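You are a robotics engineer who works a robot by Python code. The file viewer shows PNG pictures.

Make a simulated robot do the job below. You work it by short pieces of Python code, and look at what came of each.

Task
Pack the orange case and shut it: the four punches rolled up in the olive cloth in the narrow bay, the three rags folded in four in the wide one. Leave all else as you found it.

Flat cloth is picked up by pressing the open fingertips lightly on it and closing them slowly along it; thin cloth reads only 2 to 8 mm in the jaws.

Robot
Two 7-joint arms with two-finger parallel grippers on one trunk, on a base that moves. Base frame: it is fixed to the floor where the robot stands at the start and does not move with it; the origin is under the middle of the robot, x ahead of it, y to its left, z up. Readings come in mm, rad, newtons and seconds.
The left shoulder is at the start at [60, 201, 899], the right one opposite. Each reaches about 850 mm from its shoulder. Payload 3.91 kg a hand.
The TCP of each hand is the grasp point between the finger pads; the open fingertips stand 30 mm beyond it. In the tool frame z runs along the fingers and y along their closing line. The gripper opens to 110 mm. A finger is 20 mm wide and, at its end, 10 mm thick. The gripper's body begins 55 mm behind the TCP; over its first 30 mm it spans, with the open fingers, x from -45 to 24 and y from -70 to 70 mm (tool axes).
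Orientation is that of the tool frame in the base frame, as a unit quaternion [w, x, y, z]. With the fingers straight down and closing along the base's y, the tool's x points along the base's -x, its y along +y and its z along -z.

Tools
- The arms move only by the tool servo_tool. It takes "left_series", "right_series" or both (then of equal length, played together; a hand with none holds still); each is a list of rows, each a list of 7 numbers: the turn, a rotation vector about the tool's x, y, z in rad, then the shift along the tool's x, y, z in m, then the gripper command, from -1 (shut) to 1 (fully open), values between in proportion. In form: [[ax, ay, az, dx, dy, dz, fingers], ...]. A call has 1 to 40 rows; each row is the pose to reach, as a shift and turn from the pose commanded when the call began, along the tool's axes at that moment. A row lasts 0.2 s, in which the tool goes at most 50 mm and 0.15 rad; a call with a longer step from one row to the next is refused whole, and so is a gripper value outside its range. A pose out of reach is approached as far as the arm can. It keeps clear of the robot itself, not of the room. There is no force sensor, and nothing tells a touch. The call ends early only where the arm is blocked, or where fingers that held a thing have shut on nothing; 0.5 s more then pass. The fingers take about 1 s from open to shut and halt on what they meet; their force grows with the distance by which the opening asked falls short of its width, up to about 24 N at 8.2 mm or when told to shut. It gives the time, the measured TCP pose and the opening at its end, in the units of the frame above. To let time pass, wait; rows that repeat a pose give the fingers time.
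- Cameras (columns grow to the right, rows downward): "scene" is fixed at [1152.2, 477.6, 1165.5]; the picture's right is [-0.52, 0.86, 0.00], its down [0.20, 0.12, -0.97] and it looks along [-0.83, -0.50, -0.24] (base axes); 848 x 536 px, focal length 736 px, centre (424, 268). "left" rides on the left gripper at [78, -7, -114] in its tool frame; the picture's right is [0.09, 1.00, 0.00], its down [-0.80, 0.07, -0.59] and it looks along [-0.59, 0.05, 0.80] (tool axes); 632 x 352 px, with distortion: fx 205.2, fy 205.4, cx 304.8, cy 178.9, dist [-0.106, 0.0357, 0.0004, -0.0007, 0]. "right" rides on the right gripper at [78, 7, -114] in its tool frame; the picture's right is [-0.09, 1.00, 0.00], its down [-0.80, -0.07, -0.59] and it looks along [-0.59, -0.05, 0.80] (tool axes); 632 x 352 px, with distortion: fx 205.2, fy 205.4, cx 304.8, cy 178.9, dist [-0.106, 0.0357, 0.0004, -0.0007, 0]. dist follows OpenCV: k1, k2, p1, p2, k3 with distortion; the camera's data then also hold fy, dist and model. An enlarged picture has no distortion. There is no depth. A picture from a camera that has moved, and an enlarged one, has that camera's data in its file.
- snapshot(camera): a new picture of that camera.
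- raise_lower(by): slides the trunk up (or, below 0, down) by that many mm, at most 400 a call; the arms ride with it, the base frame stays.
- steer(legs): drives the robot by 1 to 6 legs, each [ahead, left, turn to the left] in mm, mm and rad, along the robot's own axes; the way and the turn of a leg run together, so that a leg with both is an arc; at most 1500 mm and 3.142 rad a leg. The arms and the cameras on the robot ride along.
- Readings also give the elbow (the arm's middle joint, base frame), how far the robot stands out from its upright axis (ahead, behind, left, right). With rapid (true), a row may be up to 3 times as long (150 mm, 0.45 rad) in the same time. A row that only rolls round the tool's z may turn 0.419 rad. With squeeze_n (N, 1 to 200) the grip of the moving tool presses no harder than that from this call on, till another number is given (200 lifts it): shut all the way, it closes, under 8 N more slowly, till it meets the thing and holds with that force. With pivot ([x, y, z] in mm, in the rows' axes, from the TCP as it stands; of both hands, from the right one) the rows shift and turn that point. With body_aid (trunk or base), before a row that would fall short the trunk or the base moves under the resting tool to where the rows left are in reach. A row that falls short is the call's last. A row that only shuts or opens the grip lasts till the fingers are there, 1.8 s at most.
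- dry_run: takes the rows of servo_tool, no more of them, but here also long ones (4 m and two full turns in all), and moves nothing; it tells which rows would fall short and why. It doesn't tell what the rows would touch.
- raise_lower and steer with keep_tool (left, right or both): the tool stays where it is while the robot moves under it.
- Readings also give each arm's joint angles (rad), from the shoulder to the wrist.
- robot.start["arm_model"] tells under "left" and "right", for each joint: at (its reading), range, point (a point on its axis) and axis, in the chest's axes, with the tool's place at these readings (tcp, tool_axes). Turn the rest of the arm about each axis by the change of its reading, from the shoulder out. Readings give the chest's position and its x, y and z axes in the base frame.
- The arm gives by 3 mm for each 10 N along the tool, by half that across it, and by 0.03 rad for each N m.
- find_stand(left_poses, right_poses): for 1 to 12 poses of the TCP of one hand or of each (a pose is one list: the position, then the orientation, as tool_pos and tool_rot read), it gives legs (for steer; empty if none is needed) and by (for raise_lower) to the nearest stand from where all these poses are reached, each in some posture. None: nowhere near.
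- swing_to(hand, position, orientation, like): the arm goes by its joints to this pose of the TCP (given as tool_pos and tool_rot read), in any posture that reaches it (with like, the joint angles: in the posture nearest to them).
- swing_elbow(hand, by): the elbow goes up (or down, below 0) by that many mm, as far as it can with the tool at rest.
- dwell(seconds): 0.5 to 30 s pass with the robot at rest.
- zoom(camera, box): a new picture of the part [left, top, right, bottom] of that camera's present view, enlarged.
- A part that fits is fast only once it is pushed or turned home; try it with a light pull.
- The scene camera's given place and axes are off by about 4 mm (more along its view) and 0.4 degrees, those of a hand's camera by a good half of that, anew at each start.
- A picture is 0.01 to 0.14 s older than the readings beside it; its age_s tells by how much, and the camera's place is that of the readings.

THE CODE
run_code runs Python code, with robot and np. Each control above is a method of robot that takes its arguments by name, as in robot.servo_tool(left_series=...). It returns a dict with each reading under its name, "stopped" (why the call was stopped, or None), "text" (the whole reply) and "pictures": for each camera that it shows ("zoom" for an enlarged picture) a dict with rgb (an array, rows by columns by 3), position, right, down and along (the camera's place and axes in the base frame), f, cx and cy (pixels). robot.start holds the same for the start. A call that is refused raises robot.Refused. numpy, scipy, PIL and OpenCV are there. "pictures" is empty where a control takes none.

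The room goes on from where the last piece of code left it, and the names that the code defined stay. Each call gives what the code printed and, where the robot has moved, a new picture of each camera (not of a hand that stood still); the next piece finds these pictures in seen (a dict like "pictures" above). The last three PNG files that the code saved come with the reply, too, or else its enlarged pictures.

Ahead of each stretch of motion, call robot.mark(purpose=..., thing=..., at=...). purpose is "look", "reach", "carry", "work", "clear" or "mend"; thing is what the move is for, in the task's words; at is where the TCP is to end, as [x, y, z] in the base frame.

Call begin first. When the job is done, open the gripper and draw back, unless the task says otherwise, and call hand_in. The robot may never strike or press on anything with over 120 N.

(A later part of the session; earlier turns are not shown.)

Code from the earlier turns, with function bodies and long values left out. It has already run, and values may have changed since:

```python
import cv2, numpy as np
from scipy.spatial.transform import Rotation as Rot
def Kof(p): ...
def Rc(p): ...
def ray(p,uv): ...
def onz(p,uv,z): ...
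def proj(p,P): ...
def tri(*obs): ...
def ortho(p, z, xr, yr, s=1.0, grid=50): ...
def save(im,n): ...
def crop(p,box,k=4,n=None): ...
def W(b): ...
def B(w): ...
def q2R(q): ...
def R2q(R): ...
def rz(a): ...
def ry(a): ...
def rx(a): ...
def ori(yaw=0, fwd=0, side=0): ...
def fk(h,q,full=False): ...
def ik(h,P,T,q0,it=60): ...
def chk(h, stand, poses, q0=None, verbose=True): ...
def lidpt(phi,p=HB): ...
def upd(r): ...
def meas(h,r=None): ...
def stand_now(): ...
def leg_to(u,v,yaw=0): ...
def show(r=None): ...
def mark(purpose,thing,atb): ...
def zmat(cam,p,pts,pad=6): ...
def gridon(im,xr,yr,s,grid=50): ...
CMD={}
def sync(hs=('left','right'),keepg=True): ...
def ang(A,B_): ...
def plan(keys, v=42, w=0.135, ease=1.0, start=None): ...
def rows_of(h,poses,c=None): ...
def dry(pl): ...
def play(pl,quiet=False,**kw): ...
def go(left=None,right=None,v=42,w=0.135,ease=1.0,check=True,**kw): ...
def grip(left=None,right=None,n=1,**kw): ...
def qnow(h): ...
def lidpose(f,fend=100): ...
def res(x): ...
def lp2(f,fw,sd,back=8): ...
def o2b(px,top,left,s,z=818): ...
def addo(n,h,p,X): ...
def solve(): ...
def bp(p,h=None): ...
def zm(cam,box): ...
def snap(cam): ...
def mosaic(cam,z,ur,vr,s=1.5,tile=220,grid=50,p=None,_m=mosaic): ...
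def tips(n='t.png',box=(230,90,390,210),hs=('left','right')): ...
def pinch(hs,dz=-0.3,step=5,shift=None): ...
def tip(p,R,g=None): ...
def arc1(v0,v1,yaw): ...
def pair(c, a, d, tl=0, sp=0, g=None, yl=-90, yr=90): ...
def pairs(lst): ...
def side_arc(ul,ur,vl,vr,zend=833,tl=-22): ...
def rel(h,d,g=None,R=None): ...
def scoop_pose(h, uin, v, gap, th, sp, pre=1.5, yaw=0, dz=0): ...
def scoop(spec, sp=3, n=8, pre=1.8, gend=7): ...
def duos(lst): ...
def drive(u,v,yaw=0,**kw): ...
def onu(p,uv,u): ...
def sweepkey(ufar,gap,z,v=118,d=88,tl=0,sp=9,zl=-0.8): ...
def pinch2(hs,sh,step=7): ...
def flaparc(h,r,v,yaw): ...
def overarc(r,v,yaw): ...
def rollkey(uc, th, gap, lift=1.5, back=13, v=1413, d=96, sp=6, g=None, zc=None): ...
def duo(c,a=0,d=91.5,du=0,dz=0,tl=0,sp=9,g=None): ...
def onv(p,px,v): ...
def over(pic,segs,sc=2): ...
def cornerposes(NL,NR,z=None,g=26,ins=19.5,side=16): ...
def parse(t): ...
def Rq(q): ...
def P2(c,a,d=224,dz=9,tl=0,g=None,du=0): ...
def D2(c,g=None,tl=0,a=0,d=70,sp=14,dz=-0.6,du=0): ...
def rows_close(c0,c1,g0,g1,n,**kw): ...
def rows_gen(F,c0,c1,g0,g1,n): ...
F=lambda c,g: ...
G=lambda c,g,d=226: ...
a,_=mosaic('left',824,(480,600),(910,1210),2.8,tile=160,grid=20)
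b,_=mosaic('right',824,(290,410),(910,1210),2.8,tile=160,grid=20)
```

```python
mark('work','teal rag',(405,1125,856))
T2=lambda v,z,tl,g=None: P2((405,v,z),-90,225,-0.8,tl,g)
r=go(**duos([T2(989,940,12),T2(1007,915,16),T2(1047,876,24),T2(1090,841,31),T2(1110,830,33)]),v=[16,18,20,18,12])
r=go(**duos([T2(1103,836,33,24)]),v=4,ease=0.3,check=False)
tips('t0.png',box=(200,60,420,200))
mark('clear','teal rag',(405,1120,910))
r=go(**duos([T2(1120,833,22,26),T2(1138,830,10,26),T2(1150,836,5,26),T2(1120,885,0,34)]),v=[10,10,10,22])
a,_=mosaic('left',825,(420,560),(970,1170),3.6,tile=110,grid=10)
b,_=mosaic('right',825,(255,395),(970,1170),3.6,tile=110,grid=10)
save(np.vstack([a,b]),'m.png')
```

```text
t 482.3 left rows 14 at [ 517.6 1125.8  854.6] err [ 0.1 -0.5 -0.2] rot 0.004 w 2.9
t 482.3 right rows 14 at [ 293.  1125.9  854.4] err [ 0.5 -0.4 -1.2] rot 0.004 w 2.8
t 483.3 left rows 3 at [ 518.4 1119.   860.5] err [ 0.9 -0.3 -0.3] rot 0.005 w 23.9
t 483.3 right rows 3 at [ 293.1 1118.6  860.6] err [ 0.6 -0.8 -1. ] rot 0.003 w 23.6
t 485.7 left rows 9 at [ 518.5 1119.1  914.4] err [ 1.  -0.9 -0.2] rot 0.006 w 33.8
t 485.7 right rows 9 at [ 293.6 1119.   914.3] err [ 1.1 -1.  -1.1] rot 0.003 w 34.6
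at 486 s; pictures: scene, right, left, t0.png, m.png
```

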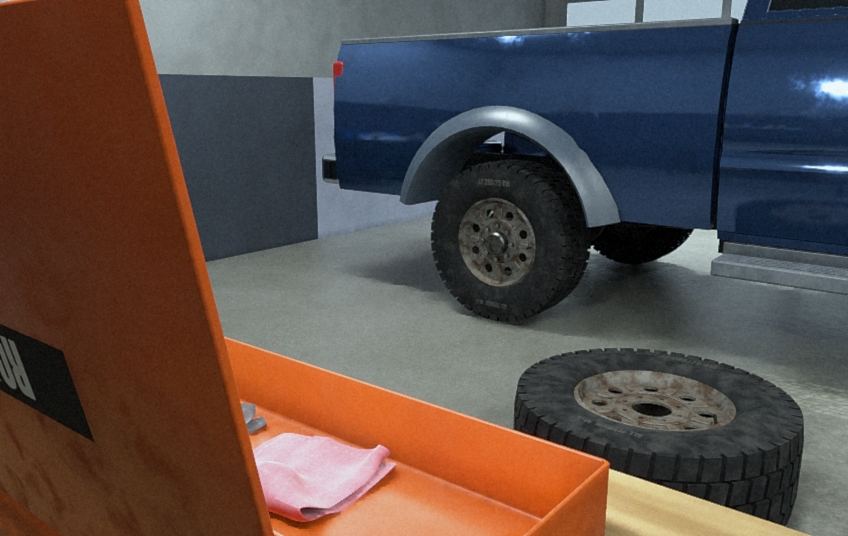

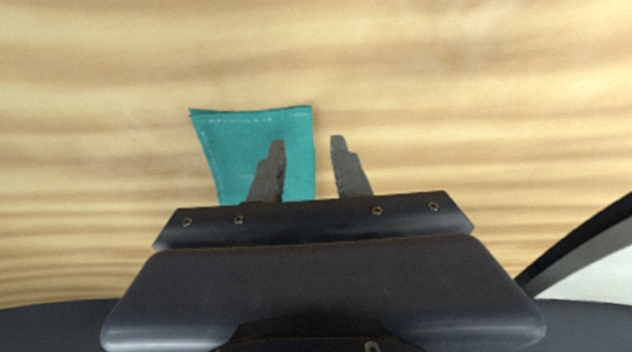

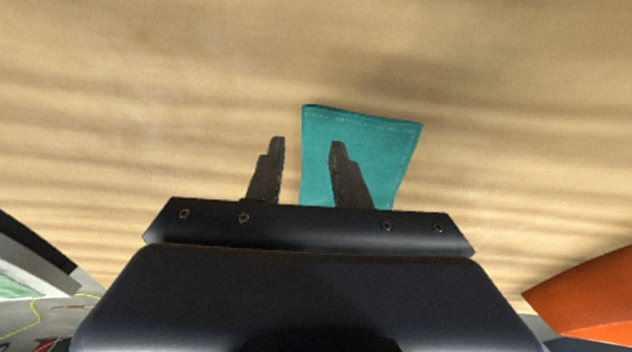

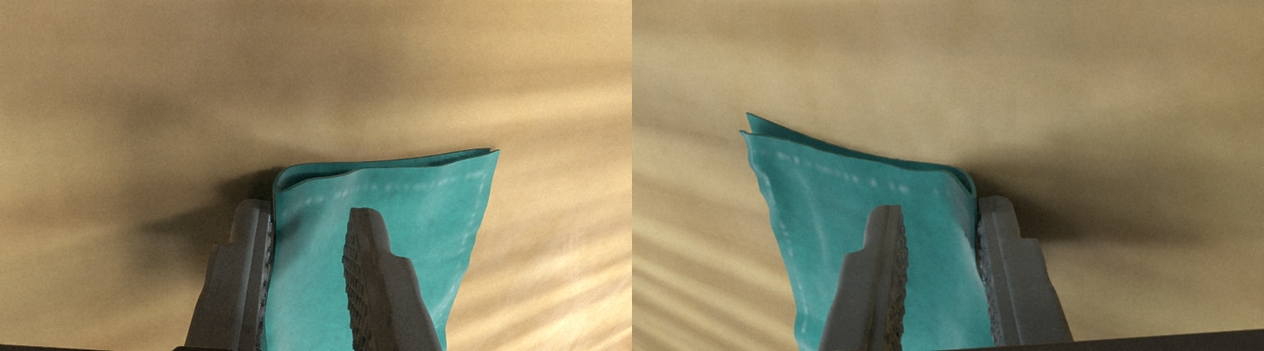

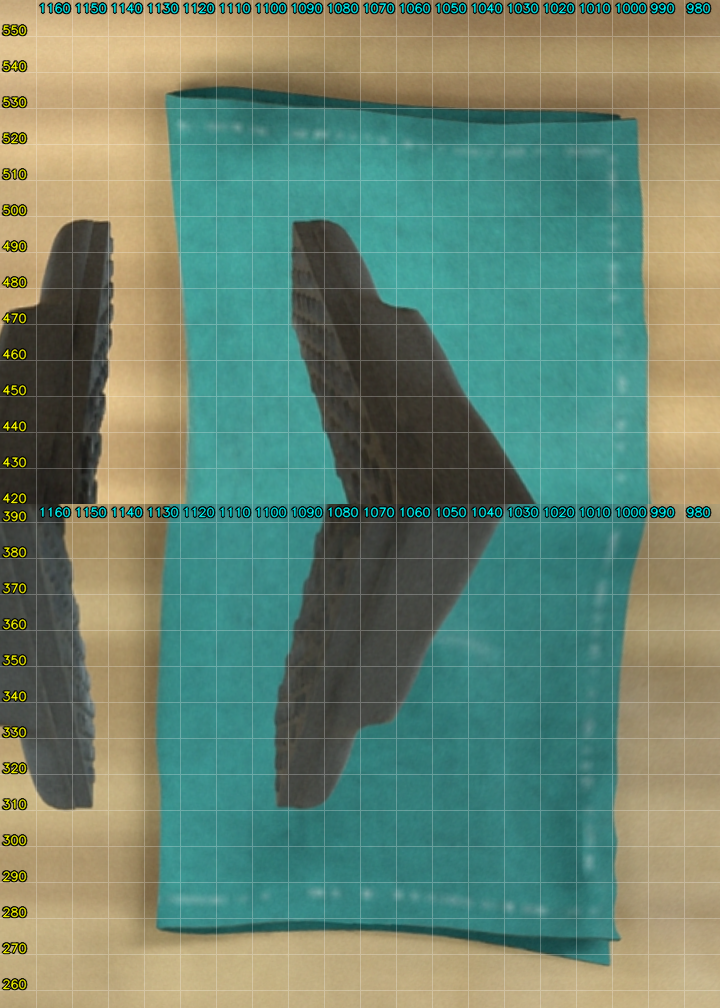

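```python
D3=lambda c,g=None,tl=0,a=0,d=88,sp=9,du=4: D2(c,g,tl,a,d,sp,-0.6,du)
mark('reach','teal rag',(403,1056,852))
r=go(**duos([D3((404,1095,890),40,a=-60,d=175,sp=3),D3((403,1066,876),46,a=-20,d=112,sp=7),D3((403,1056.5,850),50),D3((403,1056.5,834),50),D3((403,1056.5,820.8),50)]),v=[30,30,24,16,5])
tips('t0.png',box=(240,90,380,190))
mark('work','teal rag',(396,1056,852))
r=rows_gen(D3,(403,1056.5,820.8),(396,1056.5,820.8),50,20,5)
tips(box=(260,105,360,185))
```

```text
t 489.6 left rows 18 at [ 405.2 1103.2  852.8] err [ 0.2 -2.   2.7] rot 0.003 w 49.8
t 489.6 right rows 18 at [ 401.5 1006.6  853.9] err [ 0.5 -1.2  3.2] rot 0.005 w 49.6
t 491.2 left rows 5 at [ 399.8 1103.3  852.9] err [ 1.8 -1.9  2.8] rot 0.008 w 19.2
t 491.2 right rows 5 at [ 396.4 1006.7  854. ] err [ 2.4 -1.1  3.3] rot 0.011 w 20.2
at 491 s; pictures: scene, right, left, t0.png, t.png
```

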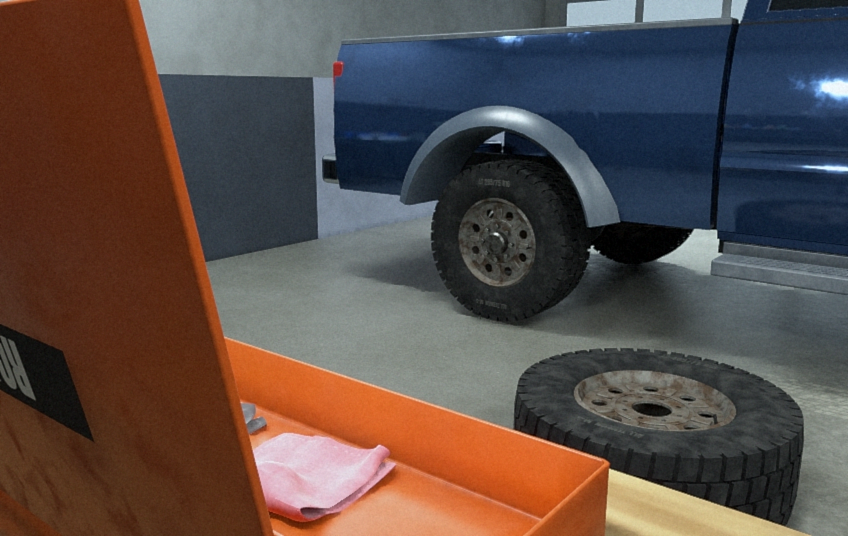

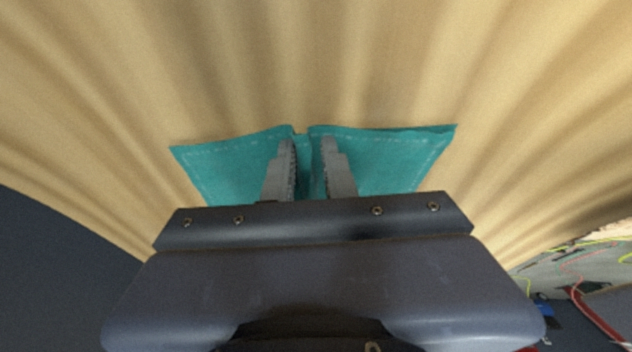

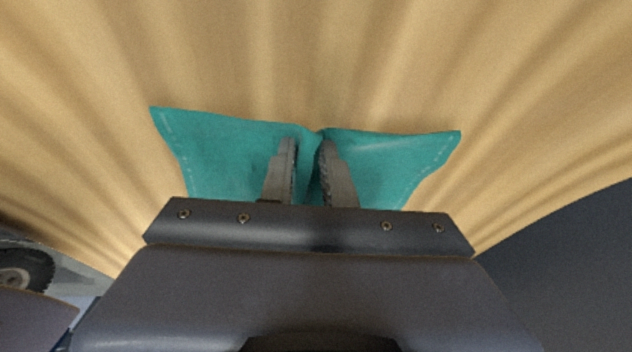

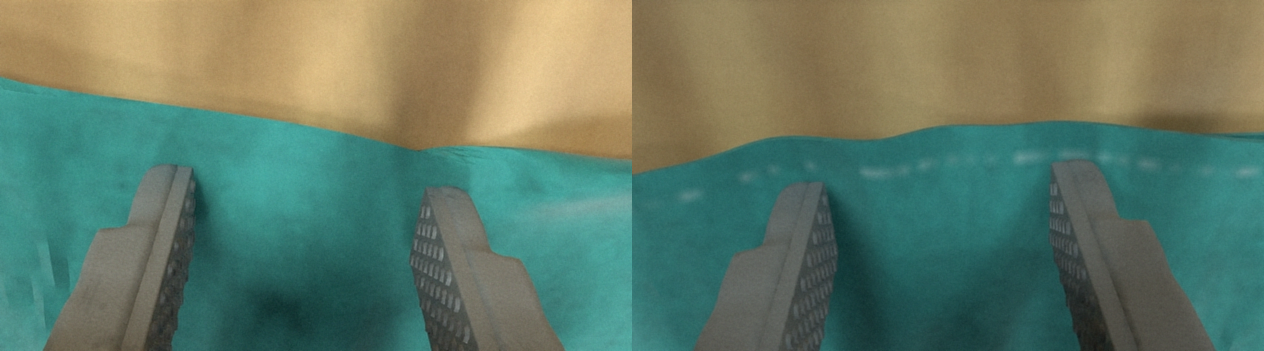

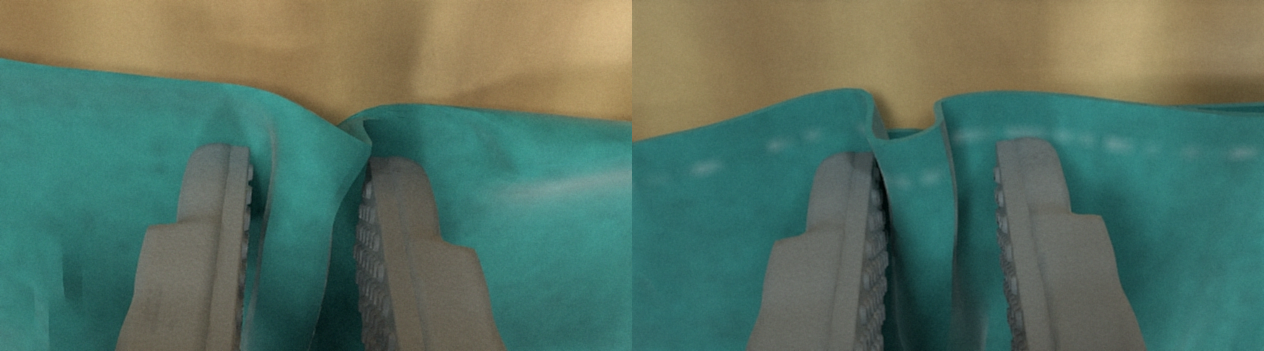

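```python
a,_=mosaic('left',825,(265,545),(1060,1140),3,tile=150,grid=20)
b,_=mosaic('right',825,(265,545),(975,1055),3,tile=150,grid=20)
save(np.hstack([a,b]),'m.png')
save(zm('right',(283,115,323,150))['rgb'],'t.png')
```

```text
at 491 s; pictures: m.png, t.png
```

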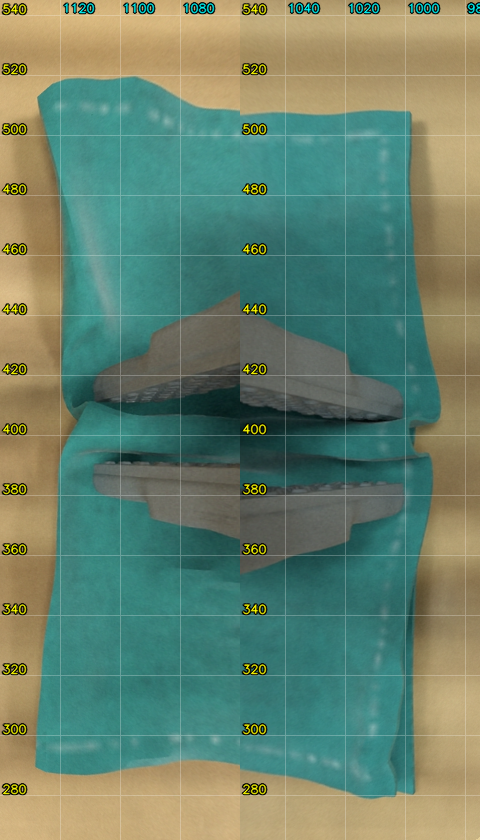

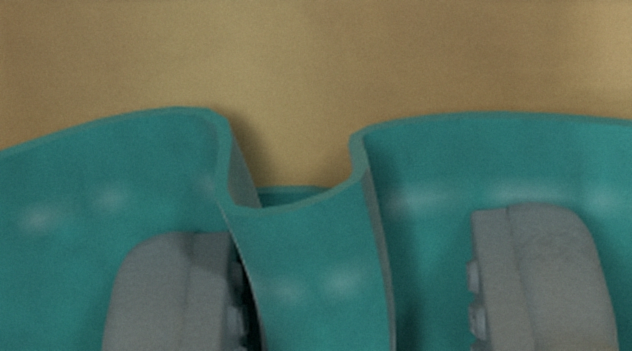

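```python
r=grip(left=0,right=0)
mark('carry','teal rag',(250,1030,1060))
r=go(**duos([D3((396,1056.5,850)),D3((385,1054,935),du=2),D3((330,1040,1010),du=0),D3((255,1022,1032),tl=-3,du=0)]),v=[12,24,28,28])
tips(box=(240,40,400,200))
```

```text
t 492.9 left rows 1 at [ 398.8 1103.2  853. ] err [ 0.8 -2.   2.9] rot 0.008 w 8.8
t 492.9 right rows 1 at [ 395.1 1006.9  854. ] err [ 1.1 -0.9  3.3] rot 0.006 w 9.1
t 497.0 left rows 15 at [ 256.9 1070.3 1060.7] err [ 0.3 -0.4 -0.6] rot 0.004 w 8.4
t 497.0 right rows 15 at [ 257.2  973.  1060.7] err [ 0.6 -0.3 -1.2] rot 0.005 w 7.2
at 497 s; pictures: scene, right, left, t.png
```

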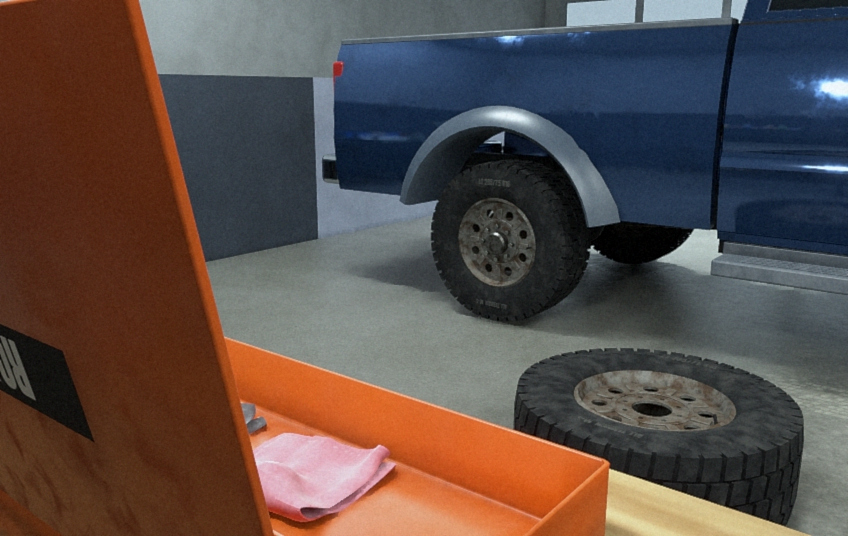

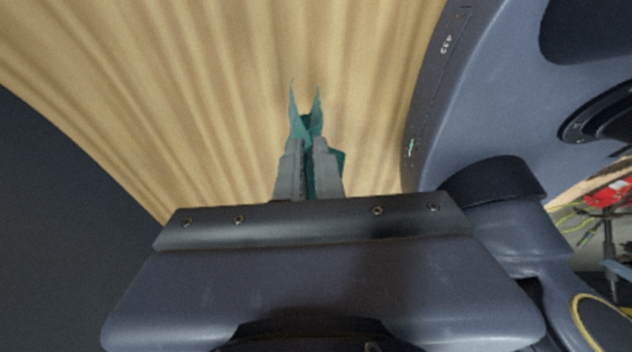

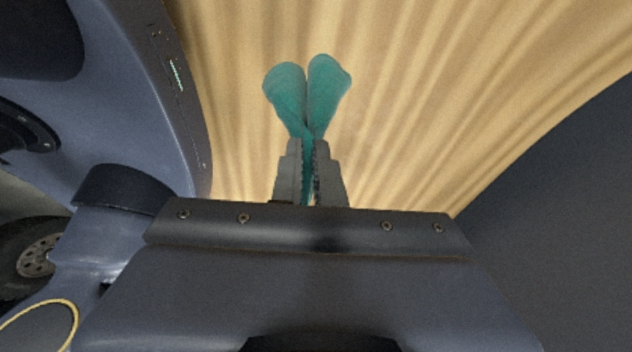

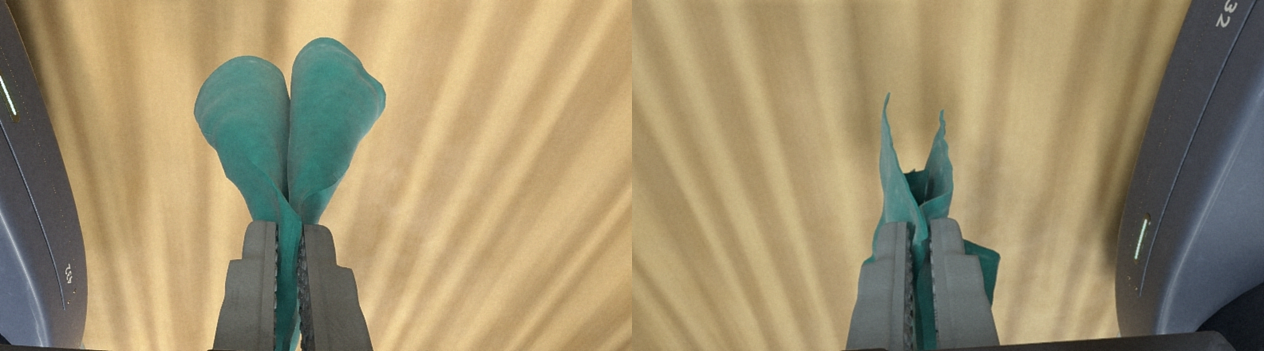

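```python
mark('carry','teal rag',(90,446,1060))
drive(-250,448)
p=zm('scene',(380,180,700,460)); save(p['rgb'],'a.png')
```

```text
t 501.0 stopped None stand [-257.9  444.  1132.6   -0.2]
  left [  83.8  498.9 1060.5] z [-0.05, -0.16, -0.99] y [1.0, 0.0, -0.05] w 8.4 q [-0.264, 0.365, 0.255, 2.058, -0.298, 0.892, -0.841]
  right [  84.1  401.7 1060.9] z [-0.05, 0.15, -0.99] y [-1.0, -0.0, 0.05] w 7.2 q [0.058, 0.478, 0.716, 2.035, -0.538, 0.969, -0.579]
at 501 s; pictures: scene, right, left, a.png
```

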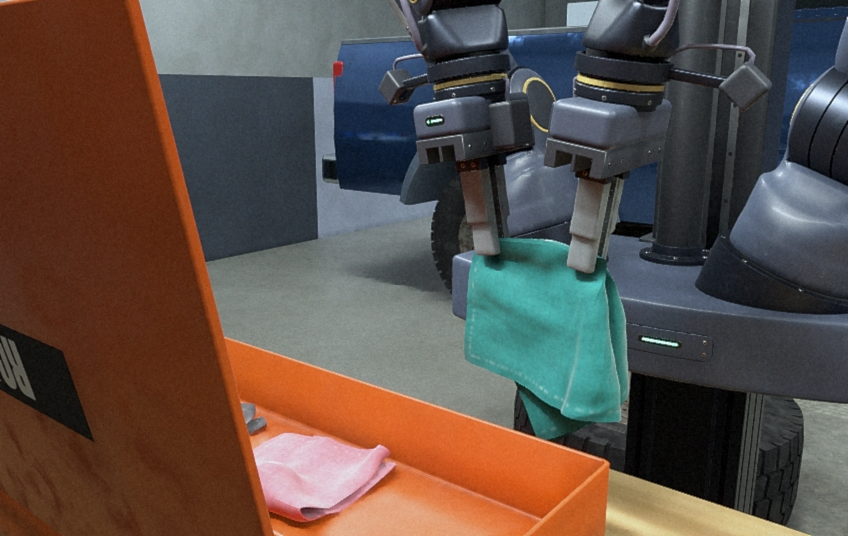

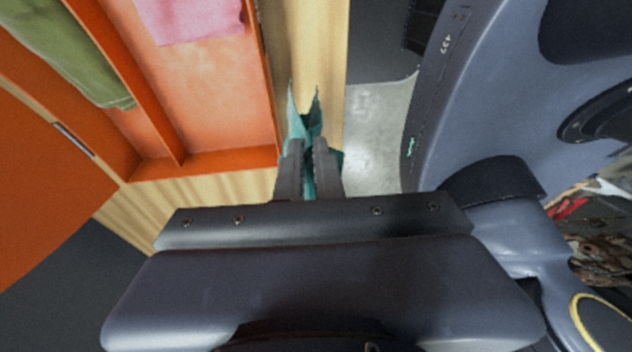

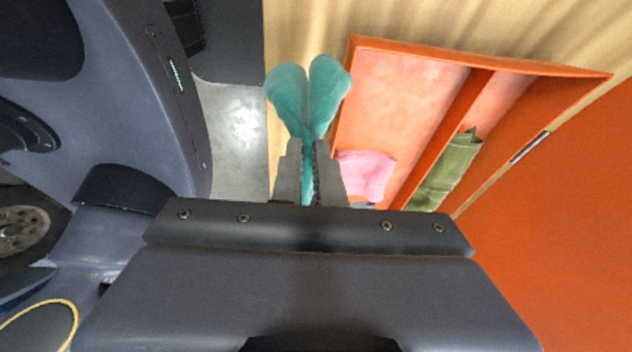

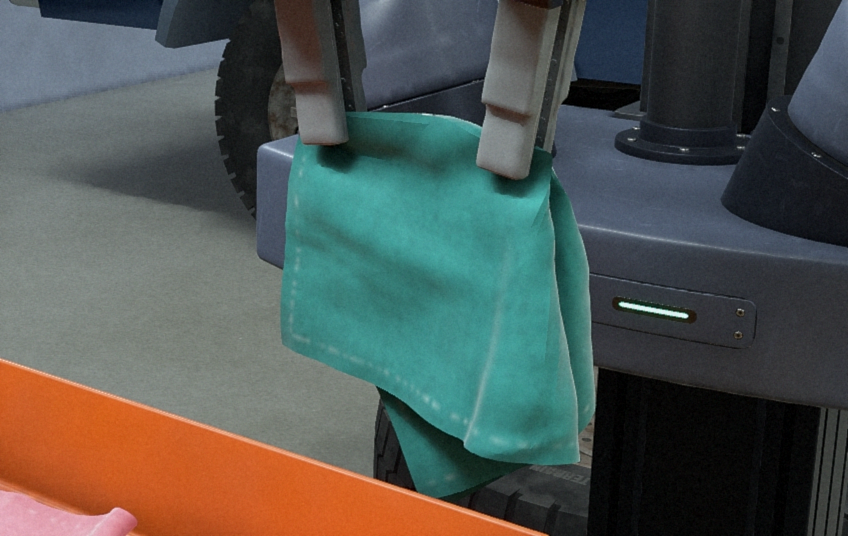

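```python
mark('mend','teal rag',(84,410,1030))
P,R,g=CMD['right']
print(CMD['left'][2],g)
CMD['left']=(CMD['left'][0],CMD['left'][1],0.); CMD['right']=(P,R,0.)
r=go(right=[(P+[0,3,-18],R,0.)],v=10,check=False)
r=grip(right=56)
p=zm('scene',(420,200,680,470)); save(p['rgb'],'a.png'); tips(box=(230,40,400,200))
```

```text
0.0 0.0
t 502.5 right rows 4 at [  83.4  403.9 1043.6] err [-0.7 -0.8  0.7] rot 0.000 w 7.3
t 503.5 right rows 1 at [  83.8  404.5 1042.9] err [-0.4 -0.2  0. ] rot 0.005 w 55.8
at 504 s; pictures: scene, right, a.png, t.png
```

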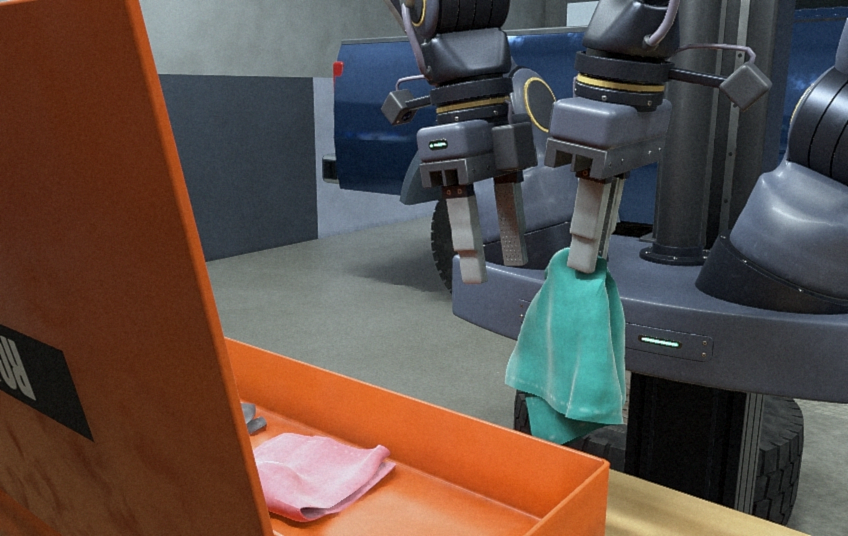

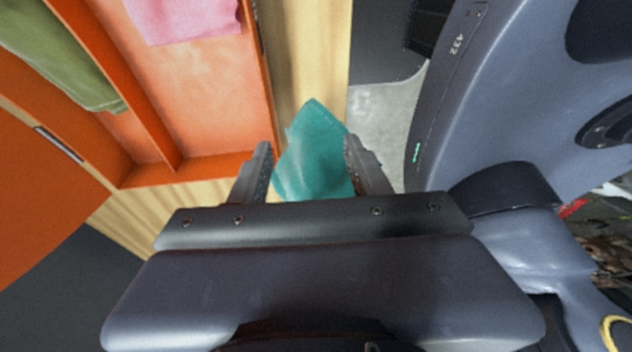

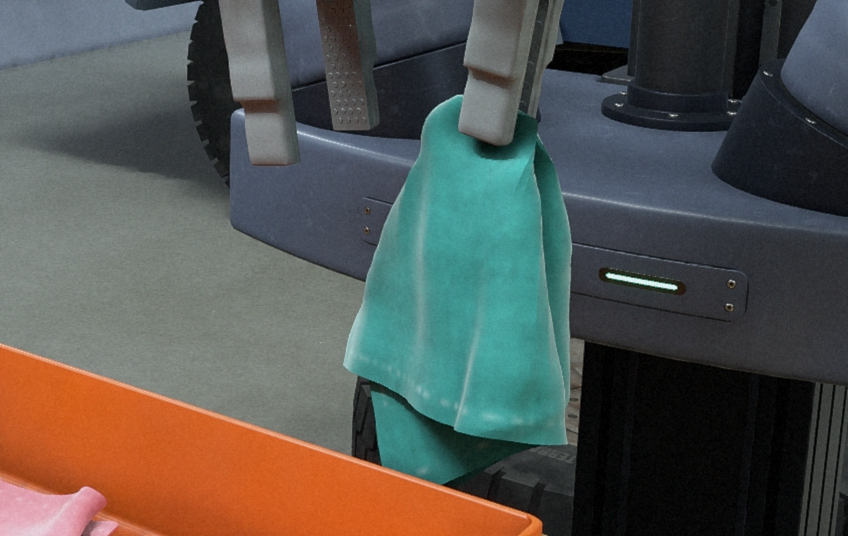

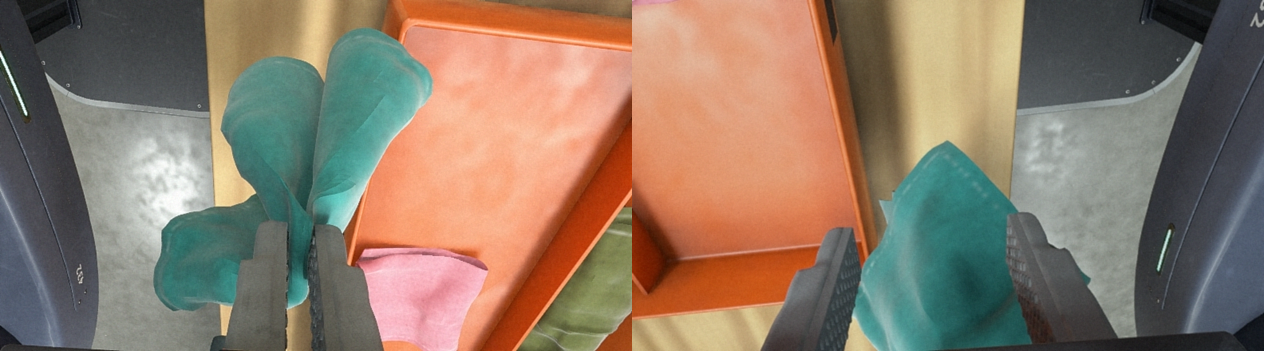

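```python
zs=zm('scene',(480,300,660,470)); zr=zm('right',(255,85,375,205)); zl=zm('left',(225,40,375,200))
save(zs['rgb'],'a.png'); save(np.hstack([zr['rgb'],zl['rgb']]),'b.png')
```

```text
at 506 s; pictures: a.png, b.png
```

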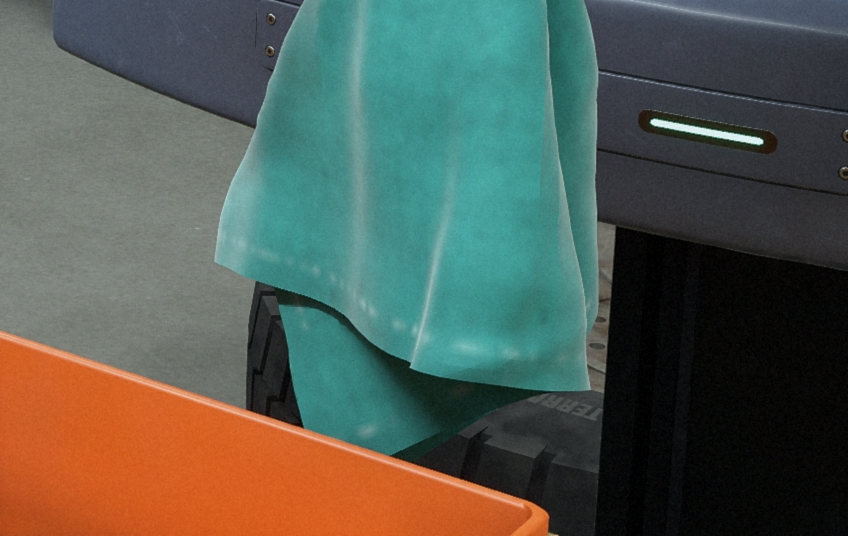

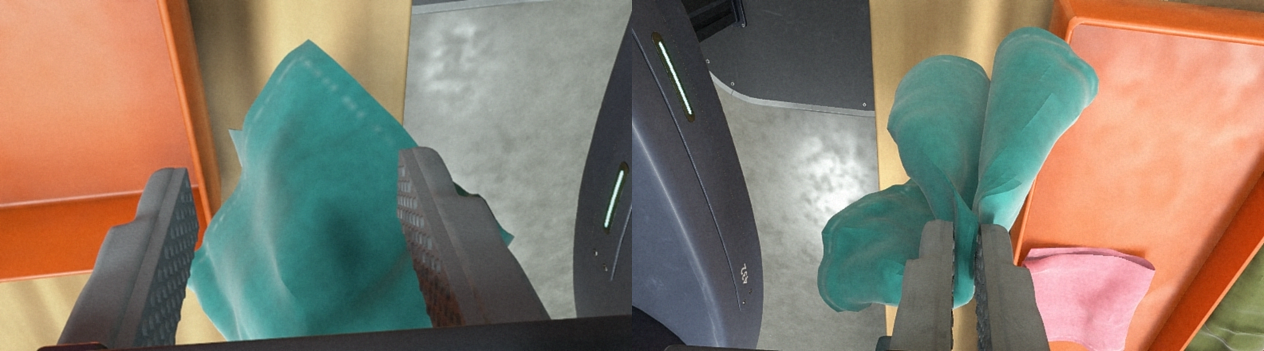

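```python
A,e=tri((zs,(215,262)),(zr,(308,40))); print('A',A,e)
print('tube ridge',tri((zs,(412,368)),(zr,(190,270))))
print('wave',tri((zs,(345,312)),(zr,(240,185))))
print('low corner?',tri((zs,(335,462)),(zr,(229,130))))
print('near lobe',tri((zr,(513,238)),(zl,(822-632,290))), tri((zr,(513,238)),(zl,(825-632,225))))
print(zs['position'],zr['position'],zl['position'])
```

```text
A [ 69.9 410.5 905.5] [4.8, 4.8]
tube ridge (array([138.4, 510. , 928.2]), [6.7, 6.7])
wave (array([105.5, 470.9, 918.7]), [3.6, 3.6])
low corner? (array([109. , 469.3, 875.6]), [1.1, 1.1])
near lobe (array([  13.9,  439. , 1010.3]), [1.5, 1.5]) (array([  6.9, 459.8, 987.1]), [6.1, 6.1])
[ 610.5  737.9 1165.5] [  83.3  310.8 1145. ] [  81.2  591.1 1160.5]
at 506 s; pictures: none, as the robot has not moved
```

```python
def frame(f,n):
    f=np.array(f,float); f/=np.linalg.norm(f); n=np.array(n,float); n-=f*(n@f); n/=np.linalg.norm(n)
    return np.c_[np.cross(n,f),n,f]
PLt=CMD['left'][0]+30*CMD['left'][1][:,2]; print(PLt)
RL1=rz(45)@CMD['left'][1]; PL1=PLt+[5,0,60]
Aexp=PL1+rz(45)@(np.array([70,410,910.])-PLt); print(Aexp)
fR=np.array([0.06,0.93,-0.36]); RA=frame(fR,(-0.85,-0.1,-0.5)); print(RA, CMD['right'][1])
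Rmid=Rot.from_matrix(CMD['right'][1])*Rot.from_rotvec(0.5*(Rot.from_matrix(CMD['right'][1]).inv()*Rot.from_matrix(RA)).as_rotvec())
kR=[tip((100,335,1025),Rmid.as_matrix(),50),tip(Aexp-70*RA[:,2]+[0,0,5],RA,44)]
kL=[tip(PLt+[2,0,25],rz(15)@CMD['left'][1]),tip(PL1,RL1)]
chk('right',stand_now(),[x[:2] for x in kR]+[tip(Aexp+20*RA[:,2],RA)[:2]],qnow('right'))
mark('mend','teal rag',Aexp-100*RA[:,2])
r=go(left=kL,right=kR,v=26); show()
zs=zm('scene',(400,170,700,450)); save(zs['rgb'],'a.png'); zr=zm('right',(200,30,420,200)); save(zr['rgb'],'b.png')
```

```text
[  82.3  494.2 1030.9]
[138.1 426.  970. ]
[[ 0.5 -0.9  0.1]
 [-0.3 -0.1  0.9]
 [-0.8 -0.5 -0.4]] [[-0.  -1.  -0. ]
 [-1.  -0.   0.2]
 [-0.2  0.  -1. ]]
[  98.  316. 1048.] err 0.0 0.000 margin 0.46 1.03 0.49 1.15 2.20 -0.21 0.64 -1.60 elbow [-120.   12. 1367.]
[ 132.  333. 1011.] err 0.0 0.000 margin 0.61 1.23 1.25 1.29 2.05 -0.49 0.72 -1.91 elbow [ -96.  -79. 1129.]
[138. 417. 974.] err 0.0 0.000 margin 0.60 1.00 1.37 1.13 2.05 -0.69 0.46 -1.76 elbow [ -22.  -44. 1102.]
t 509.2 left rows 11 at [  84.7  497.7 1121. ] err [-0.3 -0.9  0.5] rot 0.006 w 8.6
t 509.2 right rows 11 at [ 132.   332.6 1011. ] err [-0.2 -0.3 -0. ] rot 0.006 w 43.8
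t 509.2 stopped None stand [-257.9  444.  1132.6   -0.2]
  left [  84.7  497.7 1121. ] z [0.07, -0.15, -0.99] y [0.71, 0.7, -0.05] w 8.6 q [-0.435, 0.208, 0.162, 2.023, -0.291, 0.986, -0.031]
  right [ 132.   332.6 1011. ] z [0.06, 0.93, -0.36] y [-0.86, -0.14, -0.49] w 43.8 q [1.18, 1.086, 1.152, 2.068, -0.183, 0.646, -2.178]
at 510 s; pictures: scene, right, left, a.png, b.png
```

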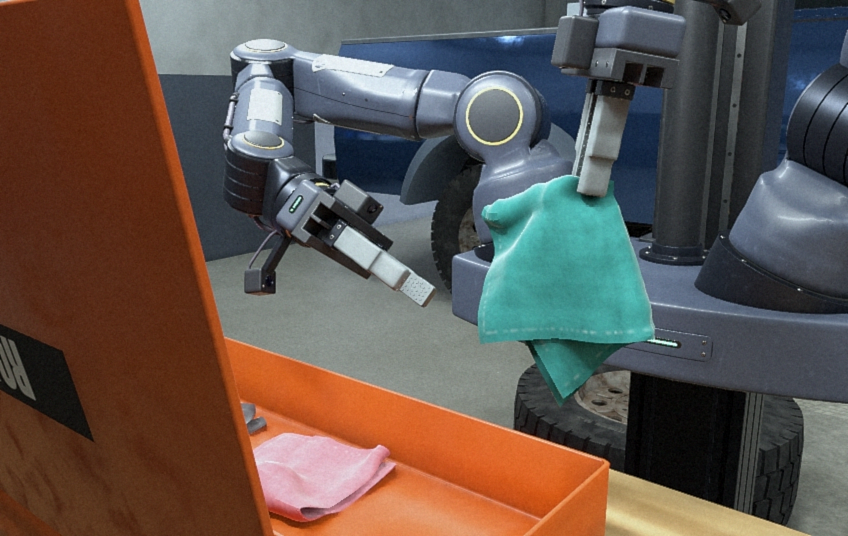

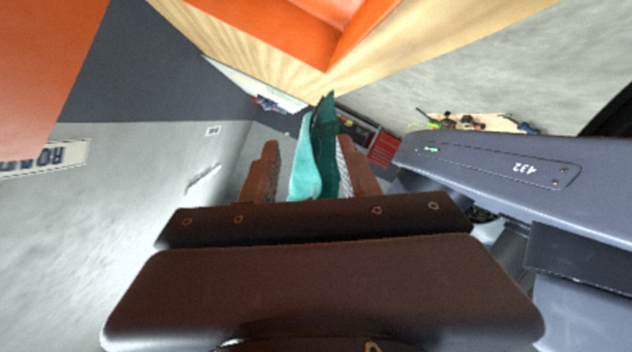

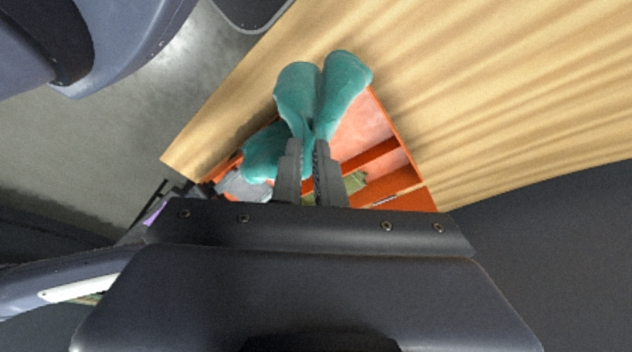

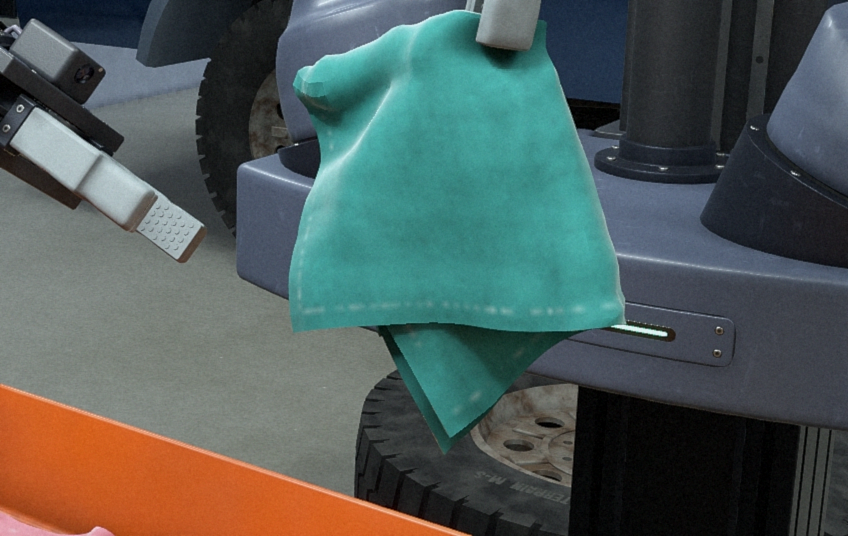

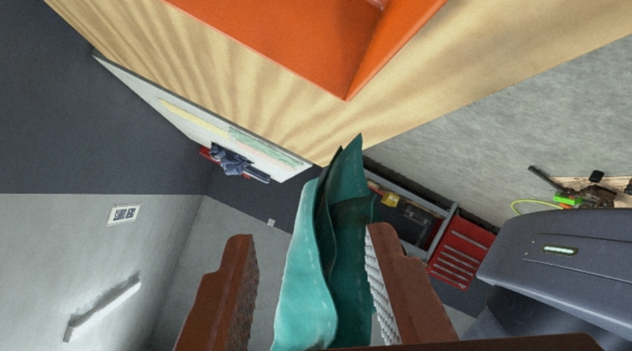

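```python
zr2=zm('right',(295,80,365,150)); zs2=zm('scene',(515,325,630,415)); save(zr2['rgb'],'b.png'); save(zs2['rgb'],'a.png')
print("A'",tri((zs,(448,438)),(zr,(340,146))),"B'",tri((zs,(445,455)),(zr,(360,133))))
print("alt A'",tri((zs,(448,438)),(zr,(360,133))),"B'",tri((zs,(445,455)),(zr,(340,146))))
# scene camera bias from the left fingertip
print('left tip in scene',proj(zs,CMD['left'][0]+30*CMD['left'][1][:,2]))
```

```text
A' (array([123.2, 492.9, 931.7]), [2.3, 2.3]) B' (array([114.9, 487.7, 919.4]), [2.0, 2.0])
alt A' (array([113.4, 486.7, 922.8]), [1.5, 1.5]) B' (array([124.7, 493.9, 928.5]), [5.7, 5.7])
left tip in scene [[513.3  34.4]]
at 510 s; pictures: b.png, a.png
```

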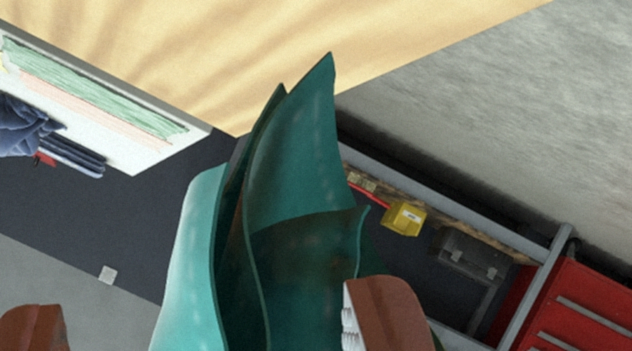

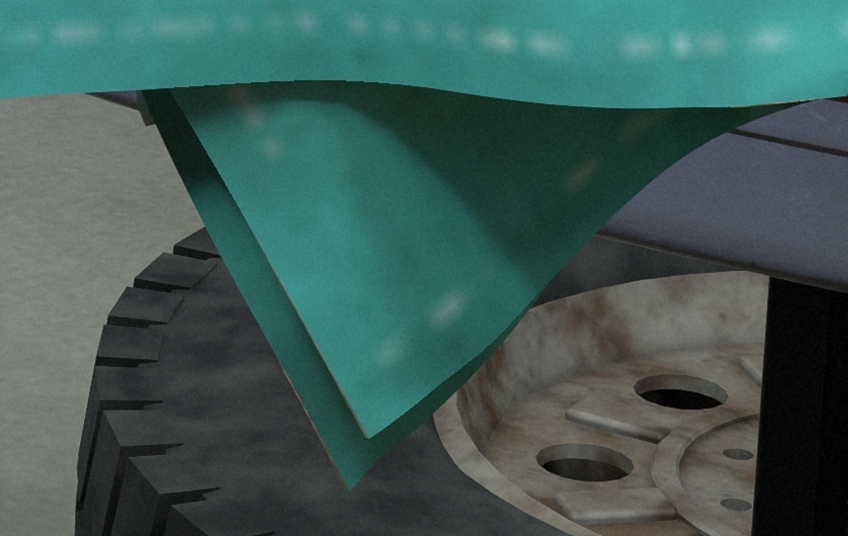

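```python
RB2=frame((-0.15,0.955,0.26),(-0.98,-0.16,0)); print(RB2)
TG=np.array([119,492,1057.]); f2=RB2[:,2]
Rm=(Rot.from_matrix(CMD['right'][1])*Rot.from_rotvec(0.6*(Rot.from_matrix(CMD['right'][1]).inv()*Rot.from_matrix(RB2)).as_rotvec())).as_matrix()
kR=[tip((136,370,1030),Rm,44),tip(TG-55*f2,RB2,44)]
kL=[tip(PL1+[0,0,75],RL1),tip(PL1+[0,0,110],RL1)]
chk('right',stand_now(),[x[:2] for x in kR]+[tip(TG+12*f2,RB2)[:2]],qnow('right')); chk('left',stand_now(),[x[:2] for x in kL],qnow('left'))
print(dry(plan(dict(left=kL,right=kR),26,0.135,1.0))[:300])
```

```text
[[-0.  -1.  -0.1]
 [ 0.3 -0.2  1. ]
 [-1.   0.   0.3]]
[ 139.  340. 1030.] err 0.0 0.000 margin 0.66 1.17 1.40 1.22 1.85 -0.10 0.98 -1.97 elbow [ -70.  -66. 1081.]
[ 132.  411. 1035.] err 0.0 0.000 margin 0.48 1.02 1.58 1.11 1.84 0.11 0.91 -2.01 elbow [ -25.  -29. 1032.]
[ 122.  475. 1052.] err 0.0 0.000 margin 0.43 0.89 1.63 1.13 1.90 0.15 0.71 -2.03 elbow [  12.    2. 1025.]
[  85.  499. 1196.] err 0.0 0.000 margin 0.78 -0.47 0.15 0.18 1.84 -0.25 1.23 -0.05 elbow [-155.  738. 1455.]
[  85.  499. 1230.] err 0.0 0.000 margin 0.67 -0.50 0.13 0.18 1.75 -0.23 1.34 -0.05 elbow [-160.  740. 1455.]
every row is in reach
at 510 s; pictures: scene
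```

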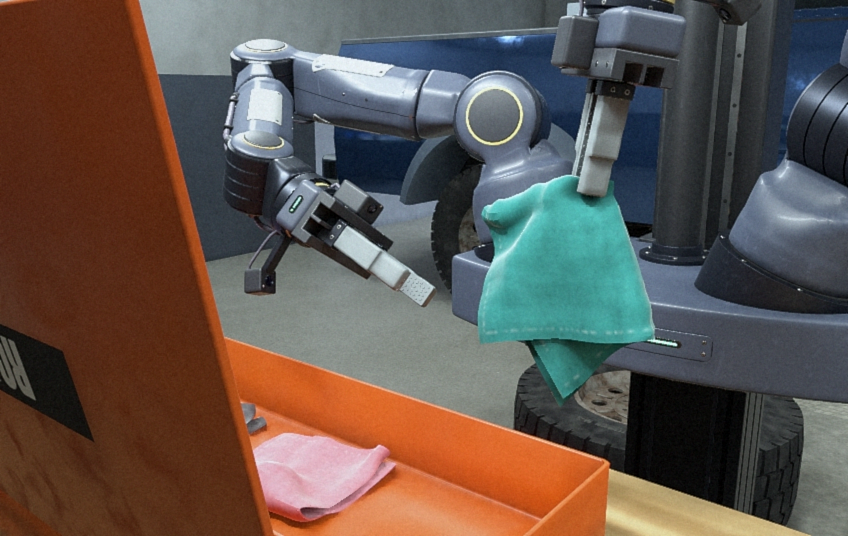

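```python
TG=np.array([119,492,1075.])
kR=[tip((136,370,1045),Rm,44),tip(TG-50*f2,RB2,44)]
kL=[tip(PL1+[0,0,92],RL1),tip(PL1+[0,0,128],RL1)]
mark('mend','teal rag',TG-18*f2)
r=go(left=kL,right=kR,v=26)
zs=zm('scene',(440,100,680,300)); save(zs['rgb'],'a.png'); zr=zm('right',(250,80,370,200)); save(zr['rgb'],'b.png')
```

```text
t 512.0 left rows 10 at [  84.3  497.9 1248.9] err [-0.7 -0.8  0.4] rot 0.006 w 8.6
t 512.0 right rows 10 at [ 130.6  415.7 1054.6] err [-0.4  0.1  0.4] rot 0.006 w 43.8
at 513 s; pictures: scene, right, left, a.png, b.png
```

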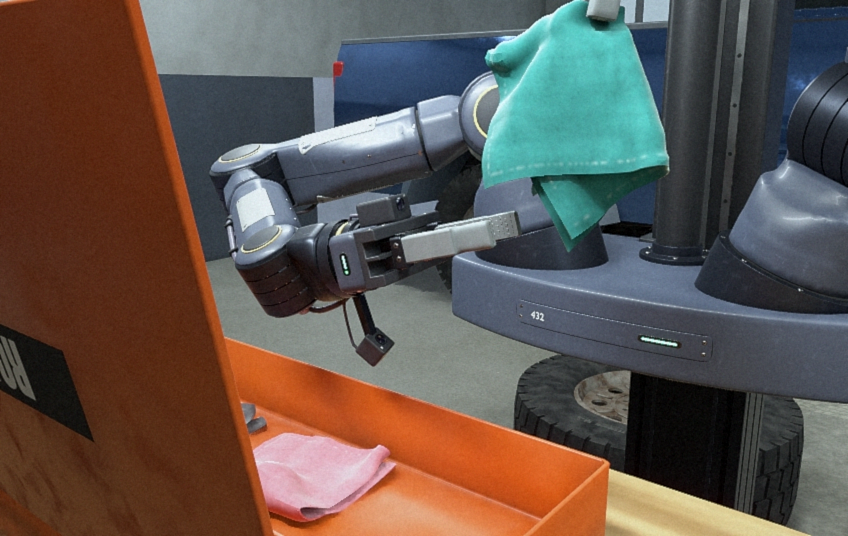

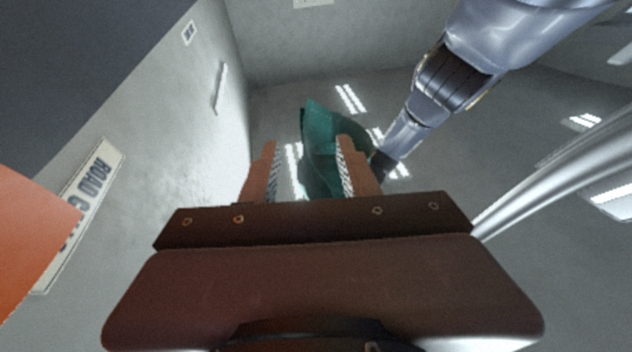

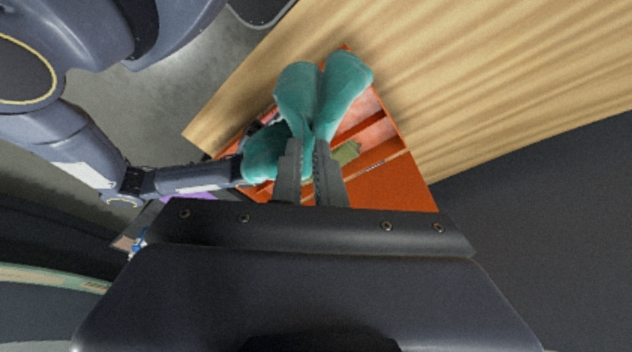

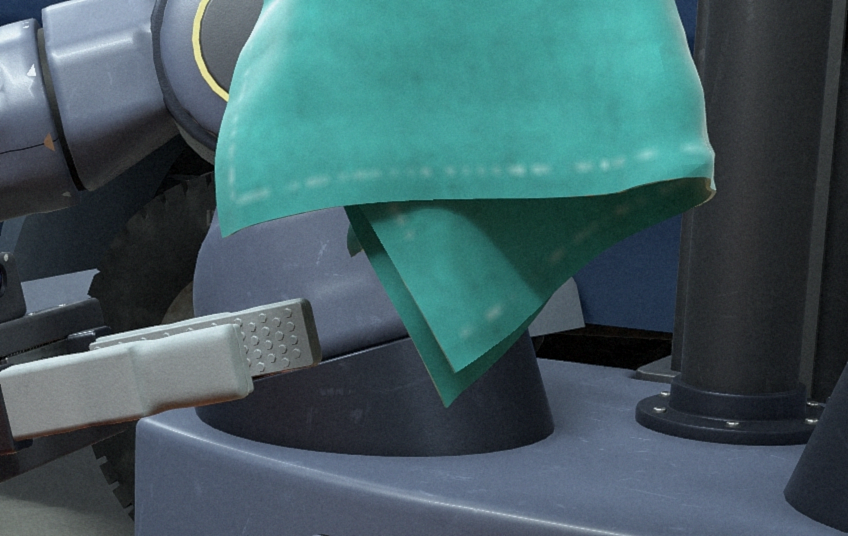

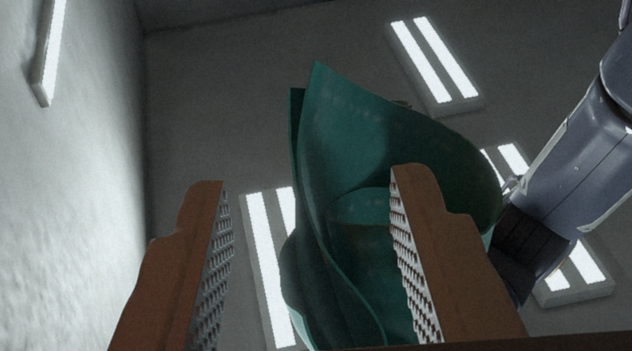

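```python
a1=tri((zs,(456,373)),(zr,(291,88))); b1=tri((zs,(446,406)),(zr,(317,62))); print(a1,b1)
print('tip seen',proj(zs,CMD['right'][0]+30*f2), 'observed about (282,346)')
TGc=(a1[0]+b1[0])/2; TGt=np.array([TGc[0],TGc[1],a1[0][2]+3+13])+11*f2; print(TGt)
r=go(right=[tip(TGt,RB2,44)],v=14)
zs=zm('scene',(500,150,660,280)); 
r=grip(right=0)
zs3=zm('scene',(500,150,660,280)); save(np.vstack([zs['rgb'],zs3['rgb']]),'a.png'); zr=zm('right',(250,80,370,200)); save(zr['rgb'],'b.png')
```

```text
(array([ 120.1,  491.9, 1056.1]), [0.2, 0.2]) (array([ 112.3,  485.3, 1044.6]), [0.3, 0.3])
tip seen [[297.2 335.4]] observed about (282,346)
[ 114.6  499.1 1074.9]
t 514.4 right rows 7 at [ 118.6  469.7 1068.1] err [-0.5 -0.8  1. ] rot 0.007 w 43.8
t 515.5 right rows 1 at [ 118.4  469.9 1067.3] err [-0.6 -0.6  0.2] rot 0.005 w 2.8
at 516 s; pictures: scene, right, a.png, b.png
```

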